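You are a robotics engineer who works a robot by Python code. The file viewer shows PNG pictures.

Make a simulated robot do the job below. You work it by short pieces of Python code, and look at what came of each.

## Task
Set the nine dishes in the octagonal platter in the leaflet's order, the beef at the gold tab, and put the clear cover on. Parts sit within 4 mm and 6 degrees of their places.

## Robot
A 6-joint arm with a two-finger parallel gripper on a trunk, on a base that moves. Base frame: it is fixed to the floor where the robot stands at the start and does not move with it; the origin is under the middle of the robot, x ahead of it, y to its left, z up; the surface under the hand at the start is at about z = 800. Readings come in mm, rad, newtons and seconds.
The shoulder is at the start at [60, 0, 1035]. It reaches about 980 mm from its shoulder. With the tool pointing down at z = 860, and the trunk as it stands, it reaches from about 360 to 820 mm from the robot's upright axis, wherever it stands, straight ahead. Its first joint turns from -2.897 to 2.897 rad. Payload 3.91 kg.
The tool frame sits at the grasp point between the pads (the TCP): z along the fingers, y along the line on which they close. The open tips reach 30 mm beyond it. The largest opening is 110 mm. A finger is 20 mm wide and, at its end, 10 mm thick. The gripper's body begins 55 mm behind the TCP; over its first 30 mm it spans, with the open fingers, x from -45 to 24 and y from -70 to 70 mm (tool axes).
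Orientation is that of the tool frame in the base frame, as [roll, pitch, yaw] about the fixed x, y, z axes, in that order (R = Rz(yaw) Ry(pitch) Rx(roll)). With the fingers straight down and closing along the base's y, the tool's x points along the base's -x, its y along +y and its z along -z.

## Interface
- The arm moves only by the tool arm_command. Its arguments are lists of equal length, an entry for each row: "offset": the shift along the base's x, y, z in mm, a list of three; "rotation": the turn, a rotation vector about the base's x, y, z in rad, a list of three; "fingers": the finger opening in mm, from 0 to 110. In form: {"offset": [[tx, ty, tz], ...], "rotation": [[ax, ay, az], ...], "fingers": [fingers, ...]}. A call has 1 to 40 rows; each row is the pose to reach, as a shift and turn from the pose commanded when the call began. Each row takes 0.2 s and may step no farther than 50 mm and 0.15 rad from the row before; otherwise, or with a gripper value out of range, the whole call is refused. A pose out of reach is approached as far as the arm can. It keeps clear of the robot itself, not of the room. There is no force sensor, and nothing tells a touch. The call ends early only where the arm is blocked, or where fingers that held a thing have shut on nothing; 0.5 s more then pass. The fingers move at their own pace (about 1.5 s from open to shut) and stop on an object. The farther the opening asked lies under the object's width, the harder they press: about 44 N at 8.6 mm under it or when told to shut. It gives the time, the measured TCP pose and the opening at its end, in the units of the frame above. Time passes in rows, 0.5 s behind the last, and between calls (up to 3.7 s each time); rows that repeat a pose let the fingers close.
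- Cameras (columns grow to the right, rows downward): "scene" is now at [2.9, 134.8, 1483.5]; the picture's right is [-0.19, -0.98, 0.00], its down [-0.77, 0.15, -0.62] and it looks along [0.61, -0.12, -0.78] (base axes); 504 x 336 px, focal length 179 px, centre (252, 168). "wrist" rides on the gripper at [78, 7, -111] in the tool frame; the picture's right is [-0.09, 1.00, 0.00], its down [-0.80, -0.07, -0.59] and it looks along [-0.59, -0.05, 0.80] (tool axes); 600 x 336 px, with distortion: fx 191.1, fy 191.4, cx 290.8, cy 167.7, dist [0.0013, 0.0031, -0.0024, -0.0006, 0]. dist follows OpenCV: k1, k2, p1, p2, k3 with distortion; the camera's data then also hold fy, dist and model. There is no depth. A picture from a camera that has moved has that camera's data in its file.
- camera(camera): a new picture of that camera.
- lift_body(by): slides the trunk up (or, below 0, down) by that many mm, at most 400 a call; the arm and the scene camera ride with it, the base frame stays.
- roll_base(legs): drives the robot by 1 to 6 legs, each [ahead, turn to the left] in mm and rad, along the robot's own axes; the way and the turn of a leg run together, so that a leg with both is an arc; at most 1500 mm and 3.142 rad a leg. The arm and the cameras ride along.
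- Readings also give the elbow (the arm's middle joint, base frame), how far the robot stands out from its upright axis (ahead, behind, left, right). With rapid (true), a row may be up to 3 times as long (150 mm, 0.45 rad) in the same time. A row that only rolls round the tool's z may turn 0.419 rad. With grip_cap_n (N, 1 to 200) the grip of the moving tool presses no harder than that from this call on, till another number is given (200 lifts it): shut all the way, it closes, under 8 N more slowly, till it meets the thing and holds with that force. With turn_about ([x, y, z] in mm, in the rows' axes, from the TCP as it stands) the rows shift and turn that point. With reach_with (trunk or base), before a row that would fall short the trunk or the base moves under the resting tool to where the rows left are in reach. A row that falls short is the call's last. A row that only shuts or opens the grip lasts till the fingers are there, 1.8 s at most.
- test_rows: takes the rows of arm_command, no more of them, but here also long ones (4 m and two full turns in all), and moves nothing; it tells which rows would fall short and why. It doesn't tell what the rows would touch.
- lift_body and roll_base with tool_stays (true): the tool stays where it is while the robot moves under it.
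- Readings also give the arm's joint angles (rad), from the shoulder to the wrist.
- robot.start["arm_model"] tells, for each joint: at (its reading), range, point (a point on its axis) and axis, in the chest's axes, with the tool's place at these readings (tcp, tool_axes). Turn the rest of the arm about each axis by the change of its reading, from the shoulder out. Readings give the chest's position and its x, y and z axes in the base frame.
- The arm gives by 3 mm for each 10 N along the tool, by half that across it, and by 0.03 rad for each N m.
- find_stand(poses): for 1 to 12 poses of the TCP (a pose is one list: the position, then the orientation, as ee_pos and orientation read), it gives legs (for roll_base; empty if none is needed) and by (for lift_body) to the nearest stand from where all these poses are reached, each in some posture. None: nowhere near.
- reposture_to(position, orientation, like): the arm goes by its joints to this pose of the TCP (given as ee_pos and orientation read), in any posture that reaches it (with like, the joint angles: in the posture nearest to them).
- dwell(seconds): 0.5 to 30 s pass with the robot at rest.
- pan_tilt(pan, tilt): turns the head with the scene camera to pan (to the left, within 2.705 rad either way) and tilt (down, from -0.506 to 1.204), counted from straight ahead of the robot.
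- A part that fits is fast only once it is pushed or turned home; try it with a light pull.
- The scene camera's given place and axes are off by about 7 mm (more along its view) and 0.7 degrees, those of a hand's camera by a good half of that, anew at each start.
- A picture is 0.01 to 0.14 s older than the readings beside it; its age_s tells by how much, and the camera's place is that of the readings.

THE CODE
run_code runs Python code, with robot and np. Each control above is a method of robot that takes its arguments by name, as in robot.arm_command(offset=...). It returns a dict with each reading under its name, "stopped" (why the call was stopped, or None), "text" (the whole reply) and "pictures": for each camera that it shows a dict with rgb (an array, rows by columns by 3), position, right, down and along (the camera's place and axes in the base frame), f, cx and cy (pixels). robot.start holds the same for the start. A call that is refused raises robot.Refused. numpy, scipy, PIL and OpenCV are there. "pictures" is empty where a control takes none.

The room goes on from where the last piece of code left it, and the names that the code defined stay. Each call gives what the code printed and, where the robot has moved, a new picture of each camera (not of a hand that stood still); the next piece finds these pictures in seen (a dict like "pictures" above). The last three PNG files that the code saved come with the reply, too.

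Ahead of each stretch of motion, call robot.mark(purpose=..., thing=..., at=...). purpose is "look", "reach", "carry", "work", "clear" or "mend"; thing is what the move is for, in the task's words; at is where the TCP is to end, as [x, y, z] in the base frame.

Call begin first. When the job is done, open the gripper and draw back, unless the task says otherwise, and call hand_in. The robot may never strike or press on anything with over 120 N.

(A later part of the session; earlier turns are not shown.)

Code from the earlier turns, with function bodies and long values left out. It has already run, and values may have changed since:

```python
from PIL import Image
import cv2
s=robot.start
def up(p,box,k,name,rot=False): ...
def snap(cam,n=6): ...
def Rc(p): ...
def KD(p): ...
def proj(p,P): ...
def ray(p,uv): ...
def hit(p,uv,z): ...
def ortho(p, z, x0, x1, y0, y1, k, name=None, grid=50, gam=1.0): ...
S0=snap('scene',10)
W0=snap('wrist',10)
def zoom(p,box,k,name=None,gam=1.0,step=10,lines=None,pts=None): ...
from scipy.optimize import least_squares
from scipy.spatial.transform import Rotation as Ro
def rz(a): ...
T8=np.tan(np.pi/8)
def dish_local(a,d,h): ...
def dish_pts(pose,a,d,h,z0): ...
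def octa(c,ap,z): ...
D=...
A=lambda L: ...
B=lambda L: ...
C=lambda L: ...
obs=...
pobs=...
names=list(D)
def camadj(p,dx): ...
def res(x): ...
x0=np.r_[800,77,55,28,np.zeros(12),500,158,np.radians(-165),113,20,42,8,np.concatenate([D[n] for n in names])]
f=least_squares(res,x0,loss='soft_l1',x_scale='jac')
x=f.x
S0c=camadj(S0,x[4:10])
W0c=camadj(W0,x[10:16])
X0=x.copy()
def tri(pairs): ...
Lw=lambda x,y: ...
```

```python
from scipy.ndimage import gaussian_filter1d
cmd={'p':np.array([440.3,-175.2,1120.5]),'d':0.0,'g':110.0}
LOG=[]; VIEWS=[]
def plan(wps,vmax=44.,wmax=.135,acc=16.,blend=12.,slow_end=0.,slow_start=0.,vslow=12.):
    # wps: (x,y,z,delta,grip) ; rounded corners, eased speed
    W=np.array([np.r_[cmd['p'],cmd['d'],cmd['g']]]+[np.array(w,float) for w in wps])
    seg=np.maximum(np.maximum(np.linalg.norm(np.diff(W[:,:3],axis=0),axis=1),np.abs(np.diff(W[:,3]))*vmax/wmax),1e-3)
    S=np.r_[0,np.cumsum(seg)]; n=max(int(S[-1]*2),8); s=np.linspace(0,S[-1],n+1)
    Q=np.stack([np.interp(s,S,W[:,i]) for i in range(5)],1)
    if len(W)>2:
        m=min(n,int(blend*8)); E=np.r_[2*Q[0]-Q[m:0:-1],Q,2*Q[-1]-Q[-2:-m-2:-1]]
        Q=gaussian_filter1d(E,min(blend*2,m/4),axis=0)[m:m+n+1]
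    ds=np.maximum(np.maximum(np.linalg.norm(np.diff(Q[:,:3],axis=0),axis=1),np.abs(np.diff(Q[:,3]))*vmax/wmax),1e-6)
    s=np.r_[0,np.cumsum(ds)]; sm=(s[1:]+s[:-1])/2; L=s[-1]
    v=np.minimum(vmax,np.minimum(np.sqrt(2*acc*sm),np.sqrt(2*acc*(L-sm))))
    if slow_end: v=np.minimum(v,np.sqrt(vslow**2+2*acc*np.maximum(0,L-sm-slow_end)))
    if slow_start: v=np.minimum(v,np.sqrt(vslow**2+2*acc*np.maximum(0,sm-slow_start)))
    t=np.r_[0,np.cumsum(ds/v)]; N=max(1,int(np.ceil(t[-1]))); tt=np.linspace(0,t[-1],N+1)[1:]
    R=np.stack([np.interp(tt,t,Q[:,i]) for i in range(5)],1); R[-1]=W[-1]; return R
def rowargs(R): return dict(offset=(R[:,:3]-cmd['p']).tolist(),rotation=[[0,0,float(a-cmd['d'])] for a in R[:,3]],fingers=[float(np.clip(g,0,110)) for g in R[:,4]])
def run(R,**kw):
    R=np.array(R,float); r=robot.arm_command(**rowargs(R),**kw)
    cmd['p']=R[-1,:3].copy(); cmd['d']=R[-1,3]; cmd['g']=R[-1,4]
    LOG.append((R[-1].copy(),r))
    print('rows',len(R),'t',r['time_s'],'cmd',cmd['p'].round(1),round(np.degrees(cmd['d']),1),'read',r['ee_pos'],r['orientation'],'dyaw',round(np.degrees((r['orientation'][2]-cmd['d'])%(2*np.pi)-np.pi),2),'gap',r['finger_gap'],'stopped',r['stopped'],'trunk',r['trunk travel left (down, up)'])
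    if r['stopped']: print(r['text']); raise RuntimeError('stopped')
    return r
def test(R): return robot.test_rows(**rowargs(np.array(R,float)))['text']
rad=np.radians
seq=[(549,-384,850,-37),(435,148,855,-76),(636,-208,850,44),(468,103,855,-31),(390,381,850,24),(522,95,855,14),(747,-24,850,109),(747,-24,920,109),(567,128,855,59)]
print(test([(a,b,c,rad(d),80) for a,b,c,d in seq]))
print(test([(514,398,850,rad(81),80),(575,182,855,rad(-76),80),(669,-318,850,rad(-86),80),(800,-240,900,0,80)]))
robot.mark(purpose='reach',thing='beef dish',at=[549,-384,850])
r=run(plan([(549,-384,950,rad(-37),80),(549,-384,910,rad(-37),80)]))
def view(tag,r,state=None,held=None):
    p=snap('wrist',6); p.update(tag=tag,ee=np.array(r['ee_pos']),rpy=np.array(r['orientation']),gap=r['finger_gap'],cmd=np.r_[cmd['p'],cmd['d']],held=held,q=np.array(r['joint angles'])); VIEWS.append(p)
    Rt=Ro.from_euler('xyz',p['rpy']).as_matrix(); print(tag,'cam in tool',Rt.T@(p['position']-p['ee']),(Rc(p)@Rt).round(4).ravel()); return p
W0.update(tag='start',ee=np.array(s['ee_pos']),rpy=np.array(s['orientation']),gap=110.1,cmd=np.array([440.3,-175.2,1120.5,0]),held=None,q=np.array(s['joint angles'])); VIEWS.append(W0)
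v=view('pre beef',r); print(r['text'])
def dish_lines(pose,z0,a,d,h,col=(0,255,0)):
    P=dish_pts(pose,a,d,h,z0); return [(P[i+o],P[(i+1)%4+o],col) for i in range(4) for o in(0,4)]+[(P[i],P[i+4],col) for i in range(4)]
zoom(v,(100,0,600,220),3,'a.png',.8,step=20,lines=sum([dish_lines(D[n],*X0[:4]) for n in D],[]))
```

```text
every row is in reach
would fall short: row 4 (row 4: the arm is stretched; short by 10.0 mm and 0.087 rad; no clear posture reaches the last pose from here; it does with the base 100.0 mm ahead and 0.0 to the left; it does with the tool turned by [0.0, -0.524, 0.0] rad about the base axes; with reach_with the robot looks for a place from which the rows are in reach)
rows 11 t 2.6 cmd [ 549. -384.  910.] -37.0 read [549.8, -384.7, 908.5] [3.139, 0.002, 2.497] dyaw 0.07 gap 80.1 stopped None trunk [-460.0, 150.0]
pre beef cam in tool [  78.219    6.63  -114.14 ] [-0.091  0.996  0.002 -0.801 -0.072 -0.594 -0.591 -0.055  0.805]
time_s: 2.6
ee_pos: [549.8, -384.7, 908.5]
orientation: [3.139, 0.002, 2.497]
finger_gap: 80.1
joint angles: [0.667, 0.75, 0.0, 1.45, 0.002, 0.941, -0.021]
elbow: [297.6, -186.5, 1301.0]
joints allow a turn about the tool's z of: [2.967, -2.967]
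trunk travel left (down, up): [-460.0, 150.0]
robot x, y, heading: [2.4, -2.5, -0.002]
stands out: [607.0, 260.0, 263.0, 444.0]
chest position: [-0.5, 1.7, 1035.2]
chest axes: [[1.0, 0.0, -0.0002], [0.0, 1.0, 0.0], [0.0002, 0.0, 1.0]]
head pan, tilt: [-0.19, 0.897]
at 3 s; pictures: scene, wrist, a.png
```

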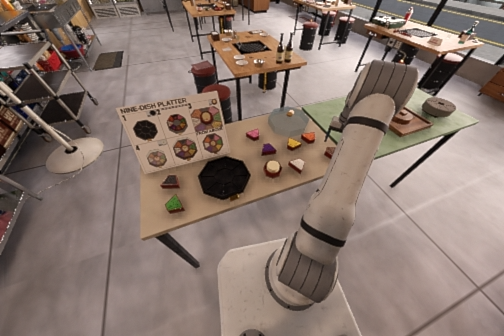

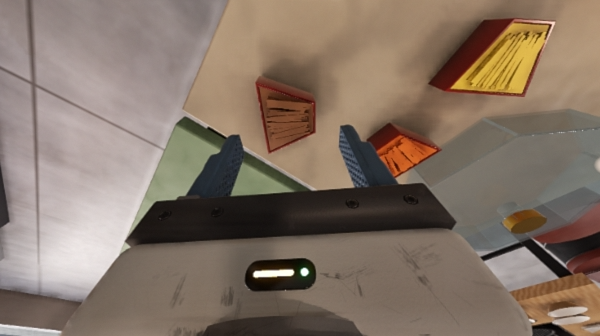

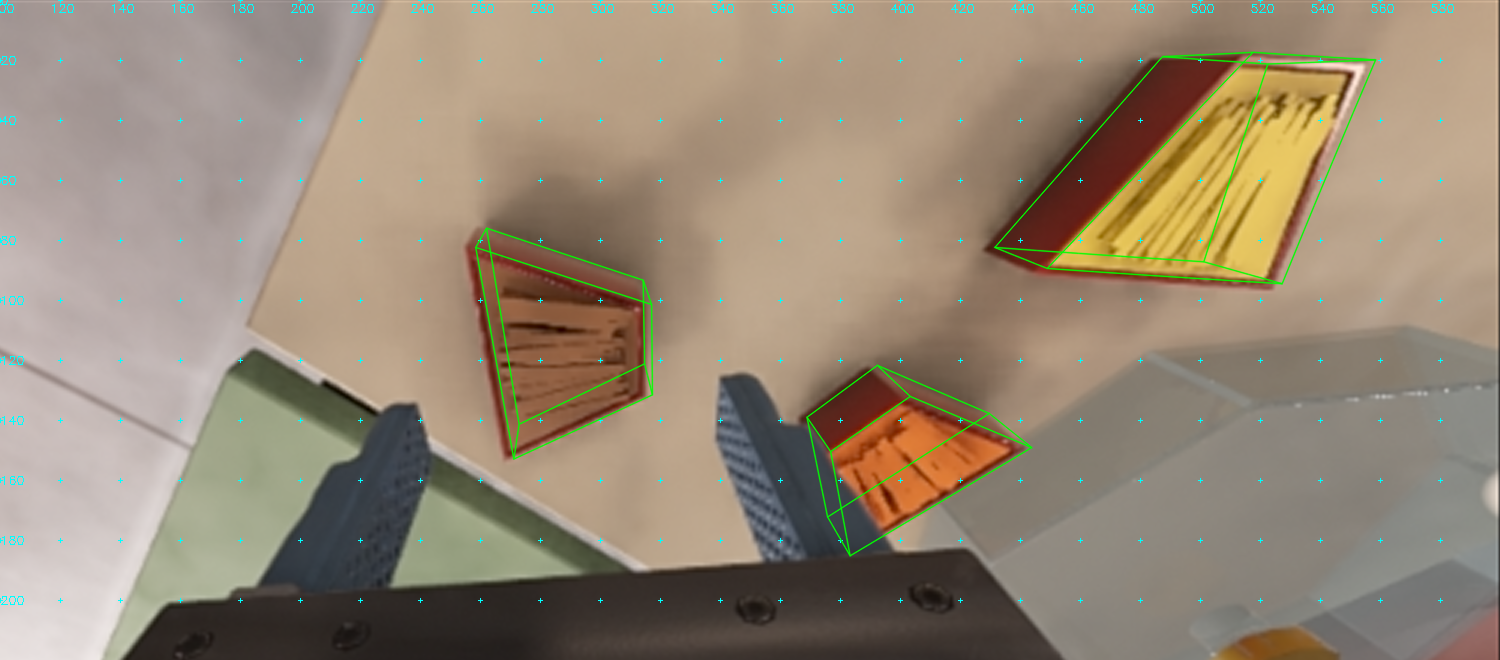

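```python
def Rt(p): return Ro.from_euler('xyz',p['rpy']).as_matrix()
def finger_lines(p,w=10,zt=30):
    L=[]
    for sg in(-1,1):
        y=sg*p['gap']/2; Q=np.array([[w,y,-20],[w,y,zt],[-w,y,zt],[-w,y,-20],[w,y+sg*10,zt]])@Rt(p).T+p['ee']
        L+=[(Q[0],Q[1],(255,255,0)),(Q[1],Q[2],(255,255,0)),(Q[2],Q[3],(255,255,0)),(Q[1],Q[4],(255,255,0))]
    return L
zoom(v,(190,65,400,200),7,'a.png',.7,lines=finger_lines(v)); zoom(W0,(190,100,400,200),7,'b.png',.7,lines=finger_lines(W0))
S1=snap('scene',10); zoom(S1,(240,95,350,185),10,'c.png',.9)
for p in VIEWS: print(Rt(p).T@(p['position']-p['ee']),(Rc(p)@Rt(p)).round(4).ravel())
```

```text
[  77.49     7.121 -113.873] [-0.087  0.996  0.001 -0.802 -0.07  -0.594 -0.591 -0.052  0.805]
[  78.219    6.63  -114.14 ] [-0.091  0.996  0.002 -0.801 -0.072 -0.594 -0.591 -0.055  0.805]
at 3 s; pictures: a.png, b.png, c.png
```

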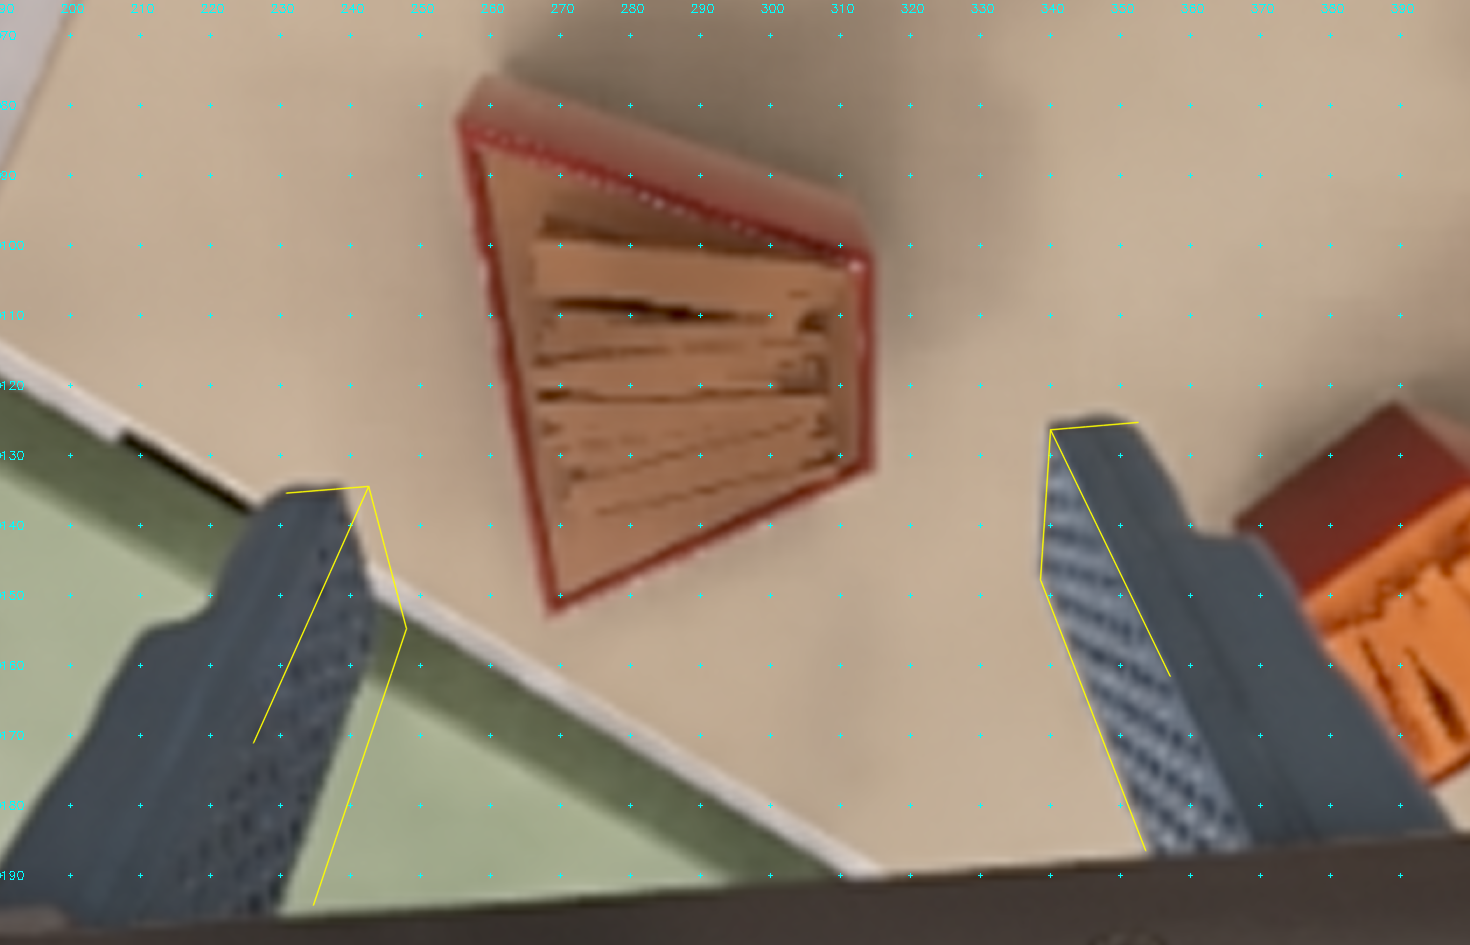

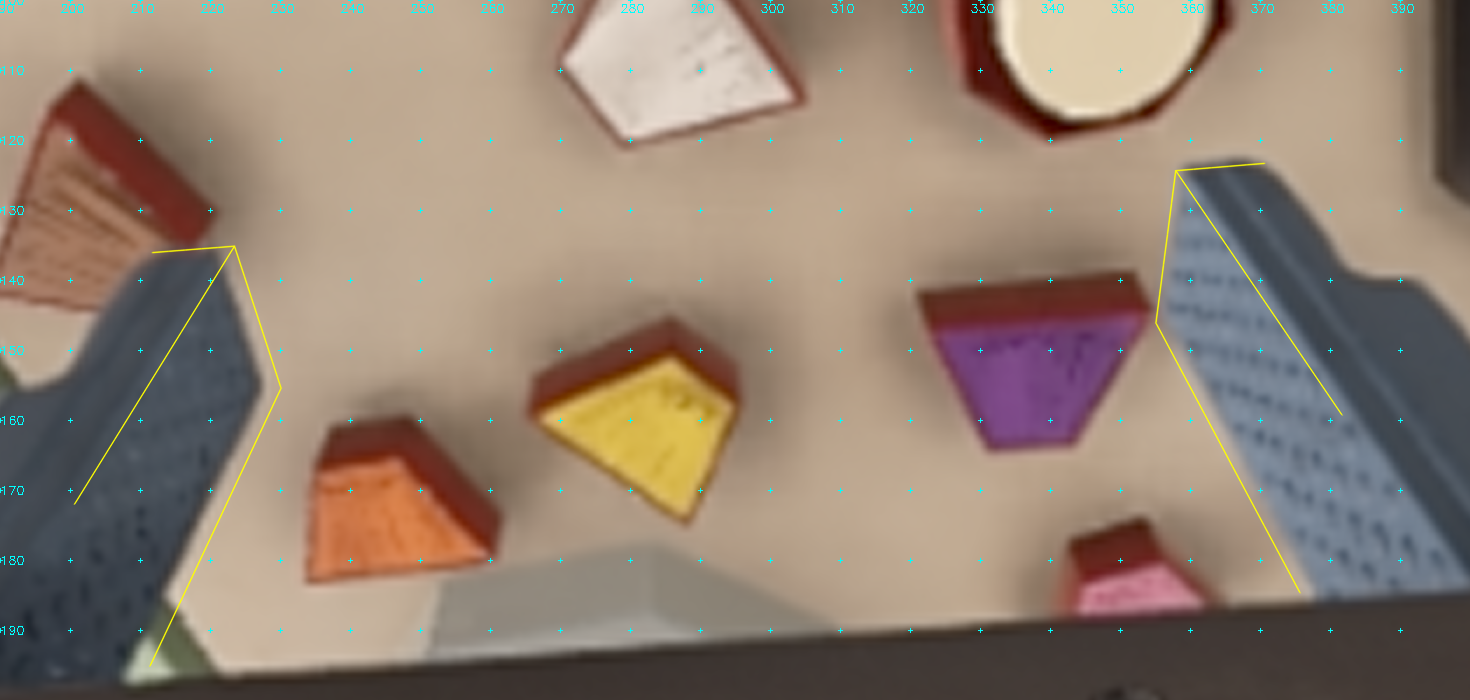

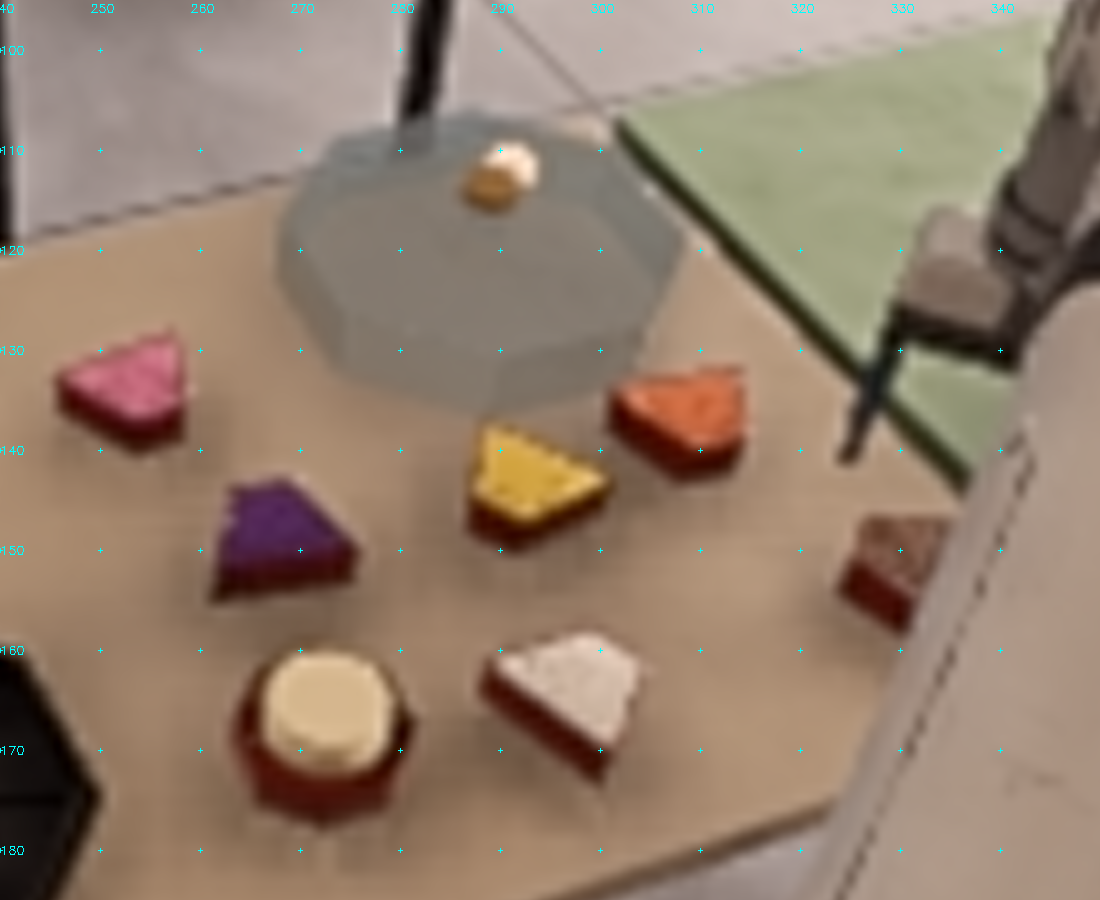

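```python
from scipy.ndimage import map_coordinates
P={}; PR={}
def addp(n,v,sd): P[n]=np.array(v,float); PR[n]=(np.array(v,float),np.ones(len(v))*np.array(sd,float))
addp('he',np.zeros(6),[2.5,2.5,3.5,.005,.005,.005]); addp('sc',np.zeros(6),[5,5,7,.008,.008,.008])
addp('zt',[803],[10]); addp('dim',[76.7,53.8,28],[5,5,5])
for n in D: addp(n,D[n],[20,20,.3])
addp('pl',X0[16:19],[20,20,.3]); addp('pld',[112.8,15],[10,10])
addp('ctr',[498,-61,rad(9)],[20,20,.3]); addp('ctrd',[40,25],[10,10])
def cam(p,Q=None):
    Q=Q or P; M=Rc(p); 
    dx=Q['sc'] if 'ee' not in p else Q['he']+Q['v:'+p['tag']]
    q=dict(p); q['position']=p['position']+M.T@dx[:3]; q['right'],q['down'],q['along']=Ro.from_rotvec(dx[3:]).as_matrix().T@M; return q
def camkeys(p):
    if 'ee' not in p: return ['sc']
    k='v:'+p['tag']
    if k not in P: addp(k,np.zeros(6),[.4,.4,.4,.0012,.0012,.0012])
    return ['he',k]
MODELS={}
for n in D: MODELS[n]=([n,'dim','zt'],lambda Q,n=n:dish_pts(Q[n],*Q['dim'],Q['zt'][0]))
MODELS['pl']=(['pl','pld','zt'],lambda Q:np.r_[octa(Q['pl'],Q['pld'][0],Q['zt'][0]),octa(Q['pl'],Q['pld'][0],Q['zt'][0]+Q['pld'][1])])
MODELS['ctr']=(['ctr','ctrd','zt'],lambda Q:np.r_[octa(Q['ctr'],Q['ctrd'][0],Q['zt'][0]),octa(Q['ctr'],Q['ctrd'][0],Q['zt'][0]+Q['ctrd'][1])])
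def edges(V,c,sil=True):
    n=len(V)//2; cen=V.mean(0)
    def front(i,j,k):
        N=np.cross(V[j]-V[i],V[k]-V[i]); N*=np.sign(N@(V[i]-cen)); return N@(c-V[i])>0
    f=[front(i,(i+1)%n,i+n) for i in range(n)]; ft=front(n,n+1,n+2); fb=front(0,1,2); E=[]
    ok=(lambda a,b:a!=b) if sil else (lambda a,b:a or b)
    for i in range(n):
        j=(i+1)%n
        if ok(f[i],fb): E.append((i,j))
        if ok(f[i],ft): E.append((i+n,j+n))
        if ok(f[i],f[j]): E.append((j,j+n))
    return E
def gmask(p):
    m=np.zeros(p['rgb'].shape[:2],np.uint8)
    if 'ee' not in p: return m
    cv2.fillPoly(m,[np.array([(150,195),(427,177),(463,225),(540,336),(70,336),(117,240)])],1)
    for sg in(-1,1):
        y=p['gap']/2
        for z0,z1,t in((5,31,13),(-60,12,24)):
            Q=np.array([[a,sg*b,c] for a in(-12,12) for b in(y-1,y+t) for c in(z0,z1)])@Rt(p).T+p['ee']
            cv2.fillConvexPoly(m,cv2.convexHull(np.round(proj(p,Q)-[1.5,0]).astype(np.int32)),1)
    if p.get('held'):
        Q=np.array([[a,b,c] for a in(-41,41) for b in(-30,30) for c in(12,46)])@Rt(p).T+p['ee']
        cv2.fillConvexPoly(m,cv2.convexHull(np.round(proj(p,Q)).astype(np.int32)),1)
    return cv2.dilate(m,np.ones((5,5),np.uint8))
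OBS={}
def measure(p,n,rng=3.,thr=6,others=(),sign=1,ch=1,mask=None):
    camkeys(p); q=cam(p); V=MODELS[n][1](P); uv=proj(q,V)
    if (uv<-5e3).any(): return
    cen=uv.mean(0); m=gmask(p) if mask is None else mask.copy(); H,Wd=m.shape; out=[]
    for o in others:
        if o!=n:
            u=proj(q,MODELS[o][1](P))
            if (np.abs(u)<5e3).all(): cv2.fillConvexPoly(m,cv2.convexHull(np.round(u).astype(np.int32)),1)
    G=p['rgbf'][...,ch] if np.isscalar(ch) else p['rgbf']@np.array(ch,np.float32)
    ts=np.arange(-rng-1,rng+1.01,.25)
    for i,j in edges(V,q['position']):
        a,b=uv[i],uv[j]; L=np.linalg.norm(b-a)
        if L<4 or L>1500: continue
        e=(b-a)/L; nr=np.array([e[1],-e[0]]); nr*=np.sign(nr@((a+b)/2-cen))
        for t in np.linspace(2,L-2,max(1,int((L-4)/2.5))) if L>9 else [L/2]:
            c=a+e*t
            if not(4<c[0]<Wd-5 and 4<c[1]<H-5) or m[int(c[1]),int(c[0])] or m[int(c[1]+3*nr[1]),int(c[0]+3*nr[0])]: continue
            pr=np.mean([map_coordinates(G,(c+o*e+ts[:,None]*nr)[:,::-1].T,order=1,mode='nearest') for o in(-.8,0,.8)],0)
            g=sign*gaussian_filter1d(pr,2.4,order=1,mode='nearest')*4; k=4+np.argmax(g[4:-4])
            if g[k]<thr or k in(4,len(ts)-5): continue
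            dd=.5*(g[k-1]-g[k+1])/(g[k-1]-2*g[k]+g[k+1]-1e-9); out.append((i,j,*(c+nr*(ts[k]+.25*dd))))
    if len(out)>3:
        o=np.array(out); OBS[(p['tag'],n)]=dict(p=p,n=n,i=o[:,0].astype(int),j=o[:,1].astype(int),uv=o[:,2:],sd=.6)
    else: OBS.pop((p['tag'],n),None)
def resid(o,Q):
    uv=proj(cam(o['p'],Q),MODELS[o['n']][1](Q))
    if 'j' not in o: return (uv[o['i']]-o['uv']).ravel()
    a,b=uv[o['i']],uv[o['j']]; e=b-a; e/=np.linalg.norm(e,axis=1)[:,None]; d=o['uv']-a; return d[:,0]*e[:,1]-d[:,1]*e[:,0]
def pick(p,n,uvs,idx=None,sd=.5,cand=None):
    camkeys(p); uv=proj(cam(p),MODELS[n][1](P)); uvs=np.array(uvs,float); cand=np.array(cand if cand is not None else range(len(uv)))
    if idx is None: idx=[cand[np.argmin(((uv[cand]-q)**2).sum(1))] for q in uvs]
    OBS[(p['tag'],n,'pts',tuple(idx))]=dict(p=p,n=n,i=np.array(idx),uv=uvs,sd=sd); return idx
SD={}
def solve(it=4,free=None,c=.35):
    ks=[k for k in P if free is None or k in free]; off=dict(zip(ks,np.r_[0,np.cumsum([len(P[k]) for k in ks])])); N=sum(len(P[k]) for k in ks)
    for _ in range(it):
        H=np.zeros((N,N)); g=np.zeros(N)
        for k in ks:
            ix=off[k]+np.arange(len(P[k])); H[ix,ix]+=1/PR[k][1]**2; g[ix]+=(P[k]-PR[k][0])/PR[k][1]**2
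        for o in OBS.values():
            kk=[k for k in dict.fromkeys(camkeys(o['p'])+MODELS[o['n']][0]) if k in off]
            if not kk: continue
            r0=resid(o,P); w=1/(1+(r0/(c if 'j' in o else max(c,1.2)))**2)/o['sd']**2; J=[]; ix=[]
            for k in kk:
                for i in range(len(P[k])):
                    Q=dict(P); Q[k]=P[k].copy(); Q[k][i]+=1e-5; J.append((resid(o,Q)-r0)/1e-5); ix.append(off[k]+i)
            J=np.array(J); H[np.ix_(ix,ix)]+=(J*w)@J.T; g[ix]+=(J*w)@r0
        Cv=np.linalg.inv(H); dx=-Cv@g
        for k in ks: sl=slice(off[k],off[k]+len(P[k])); P[k]=P[k]+dx[sl]; SD[k]=np.sqrt(np.diag(Cv)[sl])
def show(ks):
    for k in ks: print(k,P[k].round(4 if k in('he','sc') else 2),('%.2f deg'%np.degrees(P[k][2])) if k in MODELS else '','sd',SD.get(k))
def mlines(p,ns,col=(0,255,0)):
    L=[]
    for n in ns:
        V=MODELS[n][1](P)
        if (np.abs(proj(cam(p),V))>3e3).any(): continue
        L+=[(V[i],V[j],col) for i,j in edges(V,cam(p)['position'],False)]
    return L
S0['tag']='S0'; S1['tag']='S1'; V1=VIEWS[1]
M=Rc(S0); P['sc']=np.r_[M@X0[4:7],M@X0[7:10]]; P['zt']=np.array([X0[0]])
JOBS=[(S0,[n for n in MODELS if n!='beef']),(W0,list(MODELS)),(V1,['beef','yellow','orange'])]
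for rng,c in((4,2.),(2.5,.7),(1.5,.35),(1.5,.35)):
    for p,ns in JOBS:
        for n in ns: measure(p,n,rng if 'ee' in p else min(rng,1.5))
    solve(3,c=c)
show(P); print({k:(len(o['i']),round(float(np.median(np.abs(resid(o,P)))),2)) for k,o in OBS.items()})
zoom(cam(V1),(240,0,570,200),4,'a.png',.8,step=20,lines=mlines(V1,MODELS)); zoom(cam(W0),(180,0,600,200),4,'b.png',.6,step=20,lines=mlines(W0,MODELS)); zoom(cam(S0),(150,120,345,220),8,'c.png',.6,step=20,lines=mlines(S0,MODELS))
```

```text
he [ 1.71   0.122  0.564 -0.001 -0.002  0.002]  sd [1.638 1.952 2.517 0.003 0.003 0.003]
sc [ 4.786  1.857 -4.635 -0.001  0.002  0.001]  sd [3.662 3.752 3.559 0.004 0.004 0.004]
zt [802.77]  sd [3.112]
dim [78.25 55.29 29.48]  sd [0.543 0.313 0.433]
beef [ 549.18 -386.29   -2.23] -127.49 deg sd [1.816 1.723 0.006]
yellow [ 638.02 -209.92   -0.81] -46.64 deg sd [2.191 1.982 0.005]
green [390.45 380.2   -1.13] -65.01 deg sd [3.196 3.074 0.02 ]
pink [750.97 -26.77   0.24] 13.96 deg sd [3.13  2.801 0.073]
black [514.87 398.18   2.97] 170.02 deg sd [3.406 3.311 0.016]
orange [ 670.62 -321.06    0.08] 4.68 deg sd [2.284 1.988 0.011]
white [ 503.26 -194.27    2.12] 121.40 deg sd [1.847 1.739 0.014]
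purple [631.96 -72.85   3.15] 180.50 deg sd [2.392 2.207 0.019]
pl [505.2  164.63  -2.9 ] -166.22 deg sd [2.669 2.413 0.005]
pld [112.65  16.23]  sd [0.587 1.   ]
ctr [501.58 -60.27   0.14] 8.23 deg sd [2.23  2.006 0.03 ]
ctrd [40.55 20.23]  sd [0.78  3.818]
v:start [ 0.03 -0.03  0.03 -0.   -0.   -0.  ]  sd [0.393 0.385 0.393 0.001 0.001 0.001]
v:pre beef [ 0.02  0.03 -0.02  0.   -0.    0.  ]  sd [0.393 0.384 0.395 0.001 0.001 0.001]
{('S0', 'yellow'): (5, 0.16), ('S0', 'green'): (14, 0.21), ('S0', 'pink'): (9, 0.17), ('S0', 'black'): (13, 0.27), ('S0', 'orange'): (8, 0.12), ('S0', 'white'): (6, 0.1), ('S0', 'purple'): (9, 0.21), ('S0', 'pl'): (42, 0.21), ('S0', 'ctr'): (4, 0.57), ('start', 'beef'): (19, 0.1), ('start', 'yellow'): (27, 0.24), ('start', 'green'): (14, 0.06), ('start', 'pink'): (6, 0.33), ('start', 'black'): (37, 0.23), ('start', 'orange'): (24, 0.16), ('start', 'white'): (35, 0.13), ('start', 'purple'): (24, 0.07), ('start', 'pl'): (132, 0.11), ('start', 'ctr'): (34, 0.17), ('pre beef', 'beef'): (59, 0.06), ('pre beef', 'yellow'): (108, 0.08), ('pre beef', 'orange'): (24, 0.07)}
at 3 s; pictures: a.png, b.png, c.png
```

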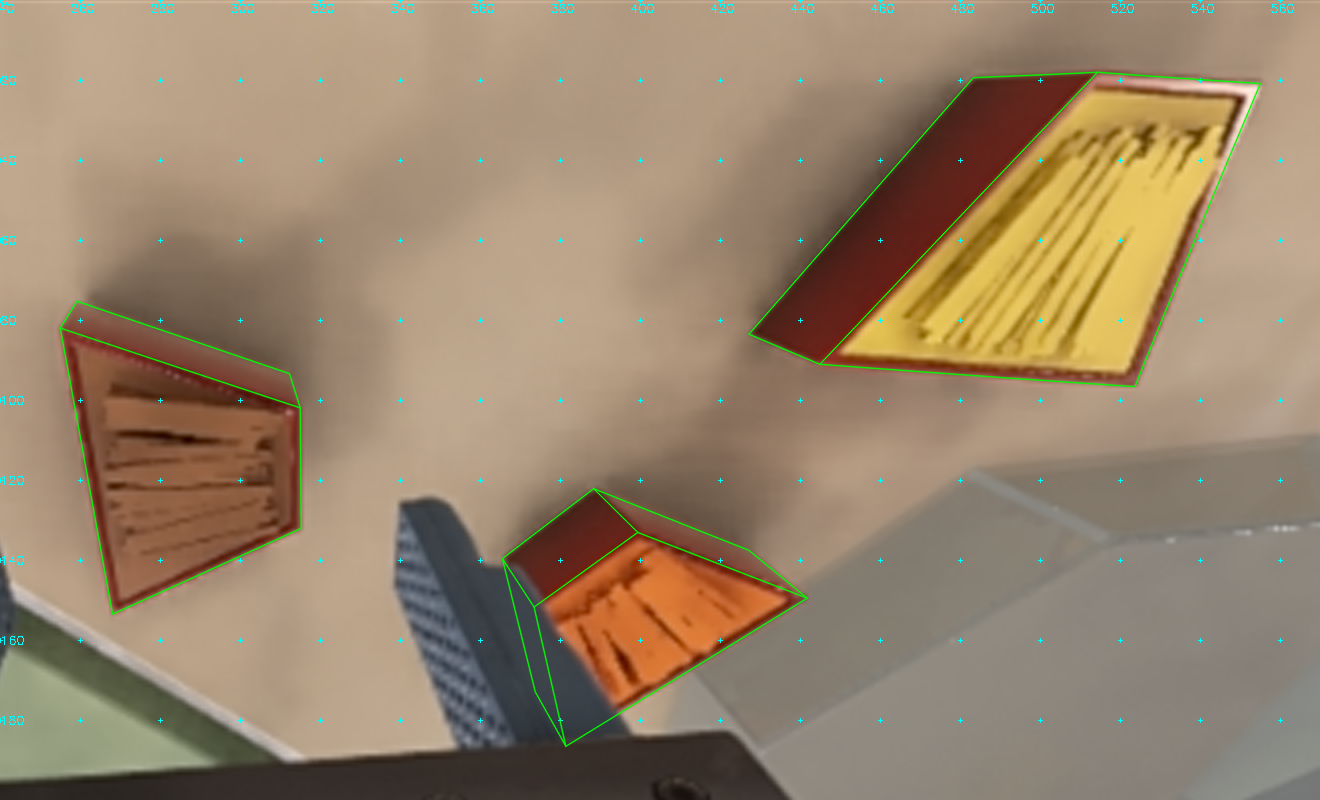

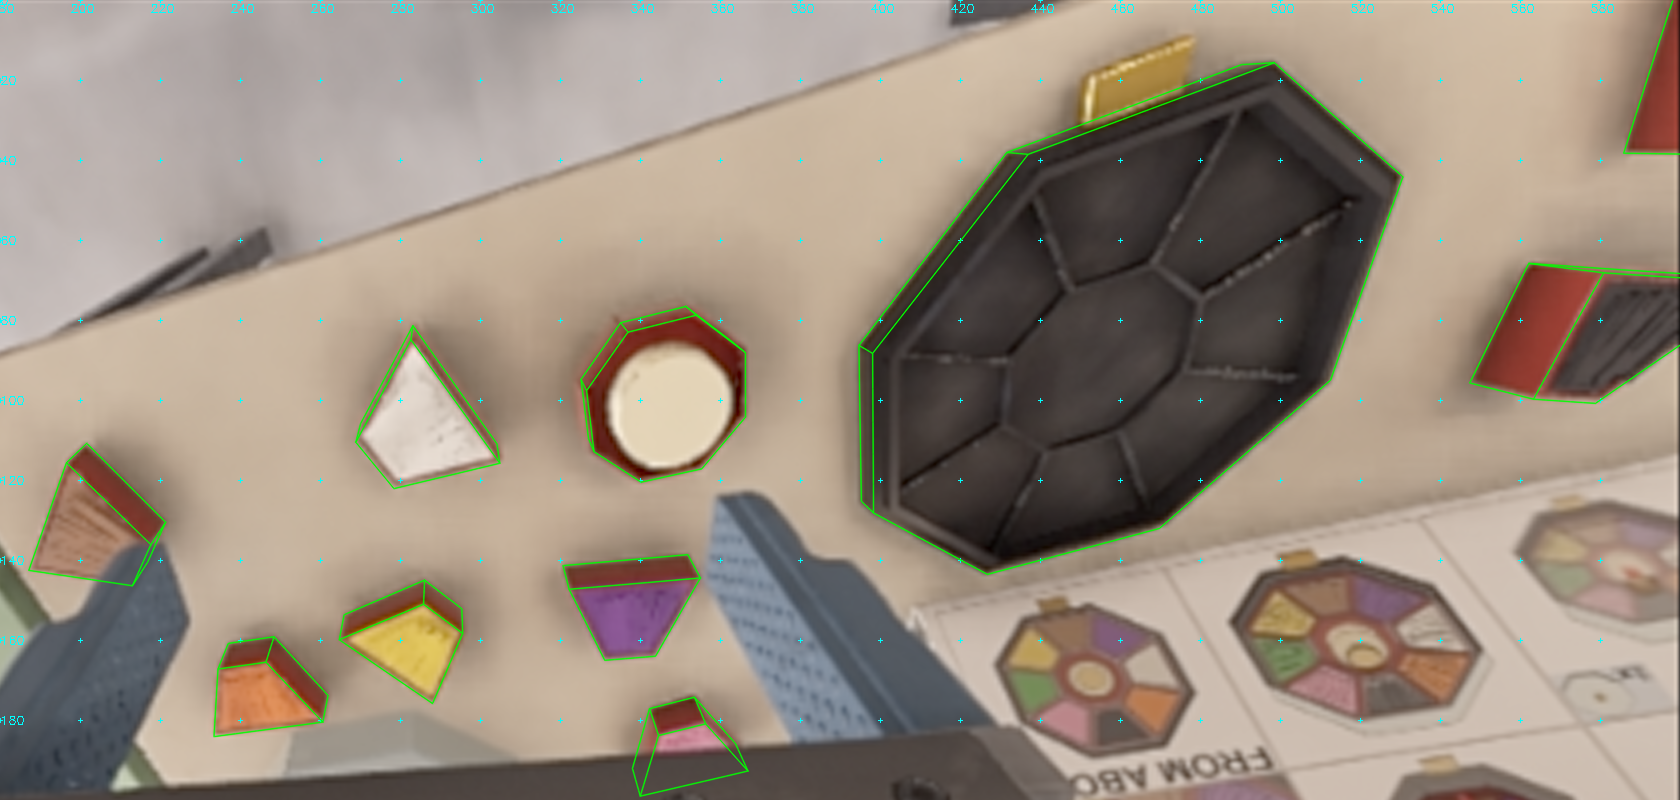

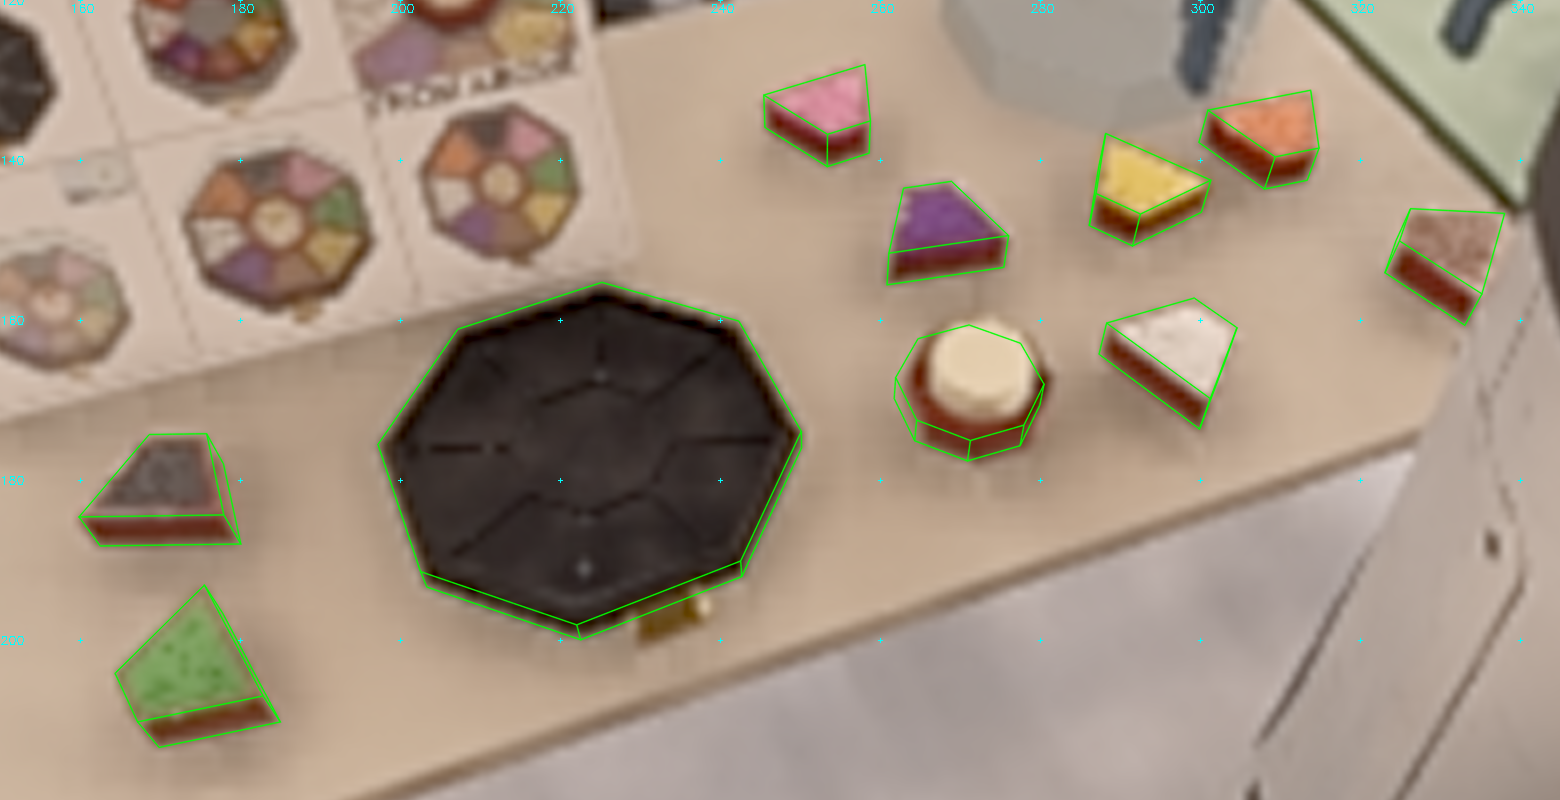

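```python
def contrast(p,lo,hi):
    q=dict(cam(p)); q['rgbf']=np.clip((p['rgbf']-lo)/(hi-lo)*255,0,255).astype(np.float32); return q
zoom(contrast(W0,3,42),(388,8,538,148),9,'a.png',1)
q=cam(W0); print(q['position'])
for k in range(8):
    an=P['pl'][2]+k*np.pi/4; u=np.array([np.cos(an),np.sin(an),0]); t=np.array([-u[1],u[0],0]); c=np.r_[P['pl'][:2],P['zt'][0]+20]
    rs=np.arange(80,132,2.); pts=c+rs[:,None,None]*u+np.linspace(-20,20,15)[None,:,None]*t
    uv=proj(q,pts); pr=map_coordinates(W0['rgbf'].mean(2),[uv[...,1],uv[...,0]],order=1).mean(1)
    print(k,'slope %.2f'%(((c+105*u-q['position'])@u)/(q['position'][2]-c[2])),' '.join('%d:%d'%(a,b) for a,b in zip(rs,pr)))
```

```text
[ 363.378 -166.308 1233.181]
0 slope -0.27 80:21 82:21 84:21 86:21 88:21 90:20 92:19 94:18 96:17 98:16 100:19 102:26 104:26 106:14 108:12 110:15 112:14 114:20 116:60 118:77 120:74 122:78 124:83 126:86 128:88 130:90
1 slope -0.61 80:22 82:22 84:23 86:23 88:23 90:22 92:21 94:20 96:19 98:20 100:23 102:26 104:22 106:15 108:12 110:12 112:12 114:12 116:17 118:21 120:20 122:25 124:56 126:84 128:92 130:97
2 slope -0.44 80:25 82:25 84:24 86:23 88:22 90:21 92:20 94:19 96:19 98:18 100:20 102:29 104:28 106:20 108:15 110:16 112:16 114:17 116:26 118:30 120:41 122:66 124:82 126:86 128:92 130:103
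3 slope 0.13 80:16 82:16 84:15 86:15 88:14 90:14 92:13 94:12 96:11 98:10 100:10 102:19 104:35 106:36 108:23 110:19 112:43 114:80 116:94 118:96 120:100 122:105 124:111 126:116 128:119 130:122
4 slope 0.78 80:14 82:12 84:11 86:10 88:9 90:8 92:5 94:4 96:3 98:3 100:3 102:5 104:11 106:25 108:46 110:75 112:94 114:98 116:96 118:94 120:92 122:91 124:90 126:93 128:100 130:111
5 slope 1.12 80:17 82:15 84:13 86:11 88:9 90:8 92:8 94:8 96:9 98:10 100:10 102:11 104:16 106:29 108:55 110:89 112:115 114:123 116:124 118:123 120:123 122:123 124:124 126:124 128:124 130:124
6 slope 0.96 80:19 82:16 84:14 86:12 88:11 90:10 92:11 94:12 96:13 98:14 100:15 102:16 104:21 106:32 108:53 110:105 112:127 114:127 116:128 118:130 120:132 122:134 124:135 126:136 128:137 130:138
7 slope 0.38 80:21 82:21 84:20 86:19 88:17 90:15 92:12 94:10 96:9 98:15 100:16 102:18 104:30 106:31 108:23 110:22 112:96 114:113 116:117 118:122 120:127 122:129 124:131 126:133 128:135 130:137
at 3 s; pictures: a.png
```

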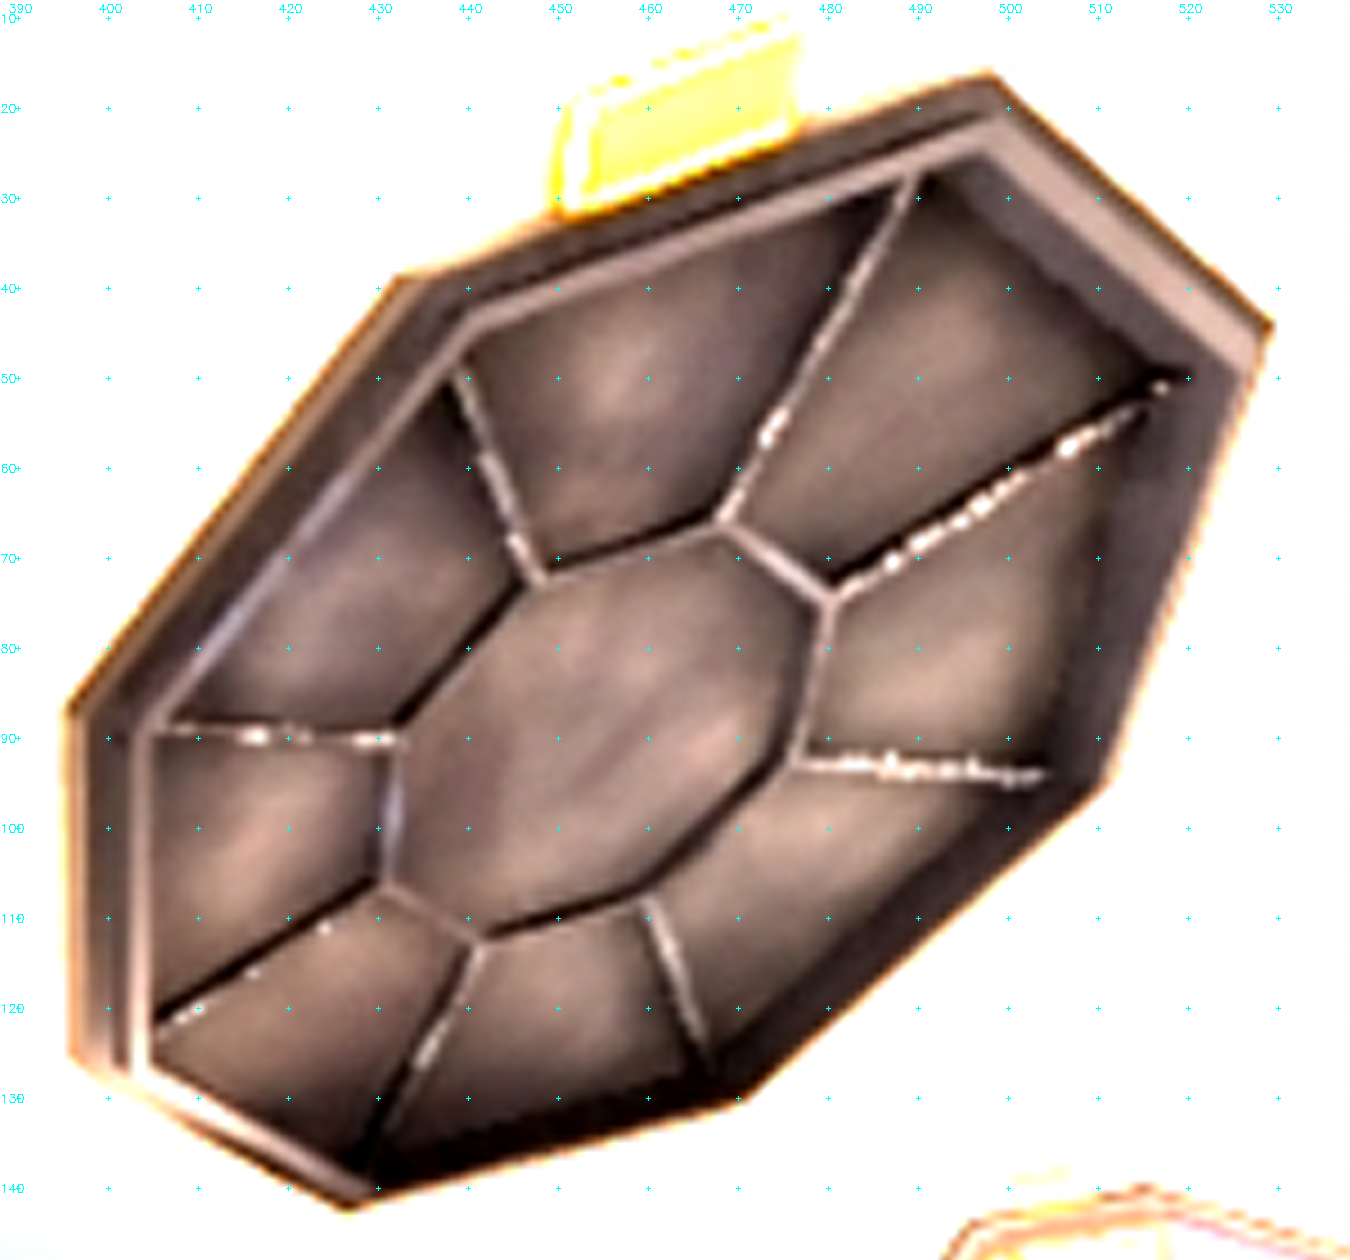

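```python
addp('fg',[1.3,10,30],[1.5,.4,.4])
CT=np.array([77.85,6.9,-114.0]); RT=Ro.from_matrix([Rc(p)@Rt(p) for p in VIEWS]).mean().as_matrix()
def toolpose(p):
    R=Rc(p).T@RT; return R,p['position']-R@CT
def fing_model(p):
    def f(Q):
        o,w,z=Q['fg']; y=p['gap']/2+o; R,t=toolpose(p)
        return np.array([q for sg in(-1,1) for q in([w,sg*(y+7),z],[w,sg*y,z],[-w,sg*y,z],[-w,sg*y,-5])])@R.T+t
    MODELS['fg:'+p['tag']]=(['fg'],f)
def line_obs(p,n,E,rng=2.,ch=(1,0,-1),thr=5,sd=.6,key='ln',mask=None,trim=2):
    # E: (i,j,sign); sign>0: value grows to the right-hand normal (dy,-dx); 0: either
    camkeys(p); uv=proj(cam(p),MODELS[n][1](P)); G=p['rgbf']@np.array(ch,np.float32); ts=np.arange(-rng-1,rng+1.01,.25); out=[]; H,Wd=G.shape
    for i,j,sg in E:
        a,b=uv[i],uv[j]; L=np.linalg.norm(b-a)
        if L<2*trim+1 or L>1500: continue
        e=(b-a)/L; nr=np.array([e[1],-e[0]])
        for t in np.linspace(trim,L-trim,max(1,int((L-2*trim)/2.5))):
            c=a+e*t
            if not(4<c[0]<Wd-5 and 4<c[1]<H-5) or (mask is not None and mask[int(c[1]),int(c[0])]): continue
            pr=np.mean([map_coordinates(G,(c+o*e+ts[:,None]*nr)[:,::-1].T,order=1,mode='nearest') for o in(-.8,0,.8)],0)
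            g=gaussian_filter1d(pr,2.4,order=1,mode='nearest')*4; g=g*sg if sg else np.abs(g); k=4+np.argmax(g[4:-4])
            if g[k]<thr or k in(4,len(ts)-5): continue
            dd=.5*(g[k-1]-g[k+1])/(g[k-1]-2*g[k]+g[k+1]-1e-9); out.append((i,j,*(c+nr*(ts[k]+.25*dd))))
    if len(out)>3: o=np.array(out); OBS[(p['tag'],n,key)]=dict(p=p,n=n,i=o[:,0].astype(int),j=o[:,1].astype(int),uv=o[:,2:],sd=sd)
    else: OBS.pop((p['tag'],n,key),None)
    return len(out)
FE=[(0,1,1),(1,2,1),(2,3,1),(4,5,-1),(5,6,-1),(6,7,-1)]
for p in VIEWS: fing_model(p)
OBS.pop(('S0','ctr')); OBS.pop(('S0','pink')); OBS[('S0','pl')]['sd']=1.5; OBS[('start','pl')]['sd']=1.5
for rng,c in((4,2.),(2,.5),(1.5,.35)):
    for p in VIEWS: line_obs(p,'fg:'+p['tag'],FE,rng)
    solve(3,c=c)
show(['he','fg','zt','dim','beef','yellow','pl']); print({k:(len(o['i']),round(float(np.median(np.abs(resid(o,P)))),2)) for k,o in OBS.items() if k[0]!='S0'})
Vf=MODELS['fg:pre beef'][1](P); zoom(cam(V1),(190,65,400,200),6,'a.png',.7,lines=[(Vf[i],Vf[j]) for i,j,_ in FE])
for p in VIEWS: R,t=toolpose(p); print(t-p['cmd'][:3],p['ee']-p['cmd'][:3],Ro.from_matrix(R@(rz(p['cmd'][3])@np.diag([-1,1,-1])).T).as_rotvec())
```

```text
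he [ 1.462  0.367  0.695 -0.    -0.002  0.003]  sd [0.401 0.514 1.616 0.002 0.002 0.002]
fg [ 1.23  9.86 30.  ]  sd [0.47  0.188 0.397]
zt [802.7]  sd [2.217]
dim [78.32 55.32 29.49]  sd [0.503 0.274 0.43 ]
beef [ 548.96 -386.45   -2.23] -127.59 deg sd [0.832 0.813 0.005]
yellow [ 638.21 -210.15   -0.82] -46.74 deg sd [1.251 0.727 0.004]
pl [505.83 164.64  -2.9 ] -166.32 deg sd [1.719 1.63  0.01 ]
{('start', 'beef'): (19, 0.1), ('start', 'yellow'): (27, 0.23), ('start', 'green'): (14, 0.04), ('start', 'pink'): (6, 0.17), ('start', 'black'): (37, 0.25), ('start', 'orange'): (24, 0.15), ('start', 'white'): (35, 0.13), ('start', 'purple'): (24, 0.07), ('start', 'pl'): (132, 0.11), ('start', 'ctr'): (34, 0.16), ('pre beef', 'beef'): (59, 0.07), ('pre beef', 'yellow'): (108, 0.08), ('pre beef', 'orange'): (24, 0.1), ('start', 'fg:start', 'ln'): (33, 0.06), ('pre beef', 'fg:pre beef', 'ln'): (32, 0.05)}
[ 0.467  0.528 -0.834] [ 0.1  0.1 -0.7] [ 0.001 -0.001  0.001]
[ 0.213 -0.855 -1.354] [ 0.8 -0.7 -1.5] [ 0.    -0.003 -0.001]
at 3 s; pictures: a.png
```

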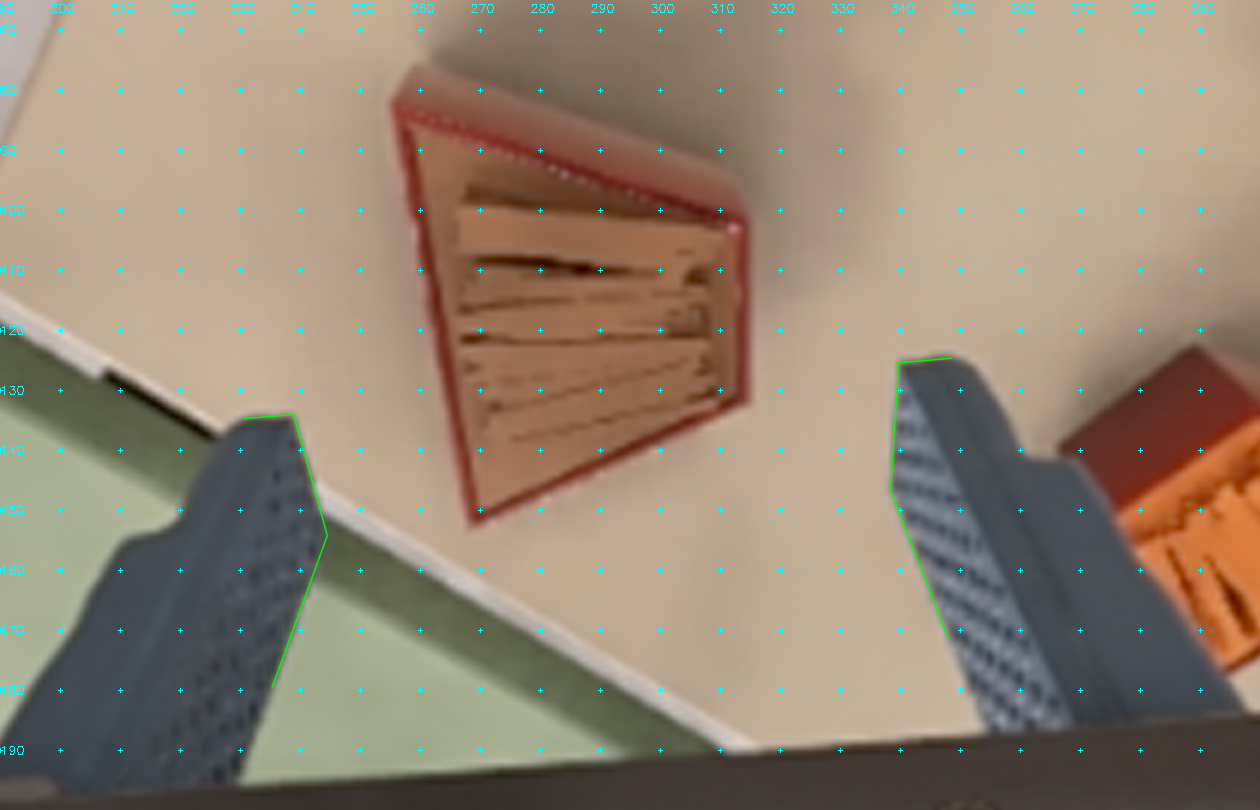

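```python
def view(tag,r,held=None):
    p=snap('wrist',8); p.update(tag=tag,ee=np.array(r['ee_pos']),rpy=np.array(r['orientation']),gap=r['finger_gap'],cmd=np.r_[cmd['p'],cmd['d']],held=held,q=np.array(r['joint angles'])); VIEWS.append(p); camkeys(p)
    R,t=toolpose(p); p['err']=t-cmd['p']; print(tag,'tool-cmd',p['err'].round(2),(p['ee']-cmd['p']).round(2),Ro.from_matrix(R@(rz(cmd['d'])@np.diag([-1,1,-1])).T).as_rotvec().round(4)); return p
def fit(p,ns,rngs=((3.5,1.5),(2,.5),(1.5,.35)),fing=False,others=()):
    if fing: fing_model(p)
    for rng,c in rngs:
        for n in ns: measure(p,n,rng,others=others)
        if fing: line_obs(p,'fg:'+p['tag'],FE,1.5)
        solve(2,c=c)
    print({k[1:3]:(len(o['i']),round(float(np.median(np.abs(resid(o,P)))),2)) for k,o in OBS.items() if k[0]==p['tag']})
robot.mark(purpose='reach',thing='beef dish',at=[549,-386,850])
r=run(plan([(548.7,-385.7,851,rad(-37.5),68)],acc=10))
v=view('at beef',r); fit(v,['beef','yellow','orange']); show(['he','fg','zt','dim','beef','yellow','pl','v:at beef'])
zoom(cam(v),(180,20,600,220),4,'a.png',.8,step=20,lines=mlines(v,['beef','yellow','orange']))
```

```text
rows 5 t 4.1 cmd [ 548.7 -385.7  851. ] -37.5 read [549.3, -385.1, 850.5] [3.141, 0.001, 2.487] dyaw -0.01 gap 69.3 stopped None trunk [-460.0, 150.0]
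at beef tool-cmd [-0.41  0.75 -1.54] [ 0.6  0.6 -0.5] [ 0.001 -0.003  0.001]
{('beef',): (53, 0.25), ('yellow',): (103, 0.12), ('orange',): (34, 0.11)}
he [ 1.411  0.539  1.411 -0.    -0.003  0.003]  sd [0.335 0.461 1.518 0.002 0.002 0.002]
fg [ 1.    9.84 29.99]  sd [0.431 0.188 0.396]
zt [801.06]  sd [1.849]
dim [78.37 55.54 29.82]  sd [0.381 0.229 0.27 ]
beef [ 549.46 -386.86   -2.23] -127.56 deg sd [0.707 0.679 0.004]
yellow [ 638.82 -210.17   -0.82] -46.82 deg sd [1.073 0.682 0.003]
pl [506.41 165.4   -2.9 ] -166.34 deg sd [1.642 1.488 0.01 ]
v:at beef [-0.22  0.44 -0.13 -0.   -0.    0.  ]  sd [0.287 0.307 0.326 0.001 0.001 0.001]
at 4 s; pictures: scene, wrist, a.png
```

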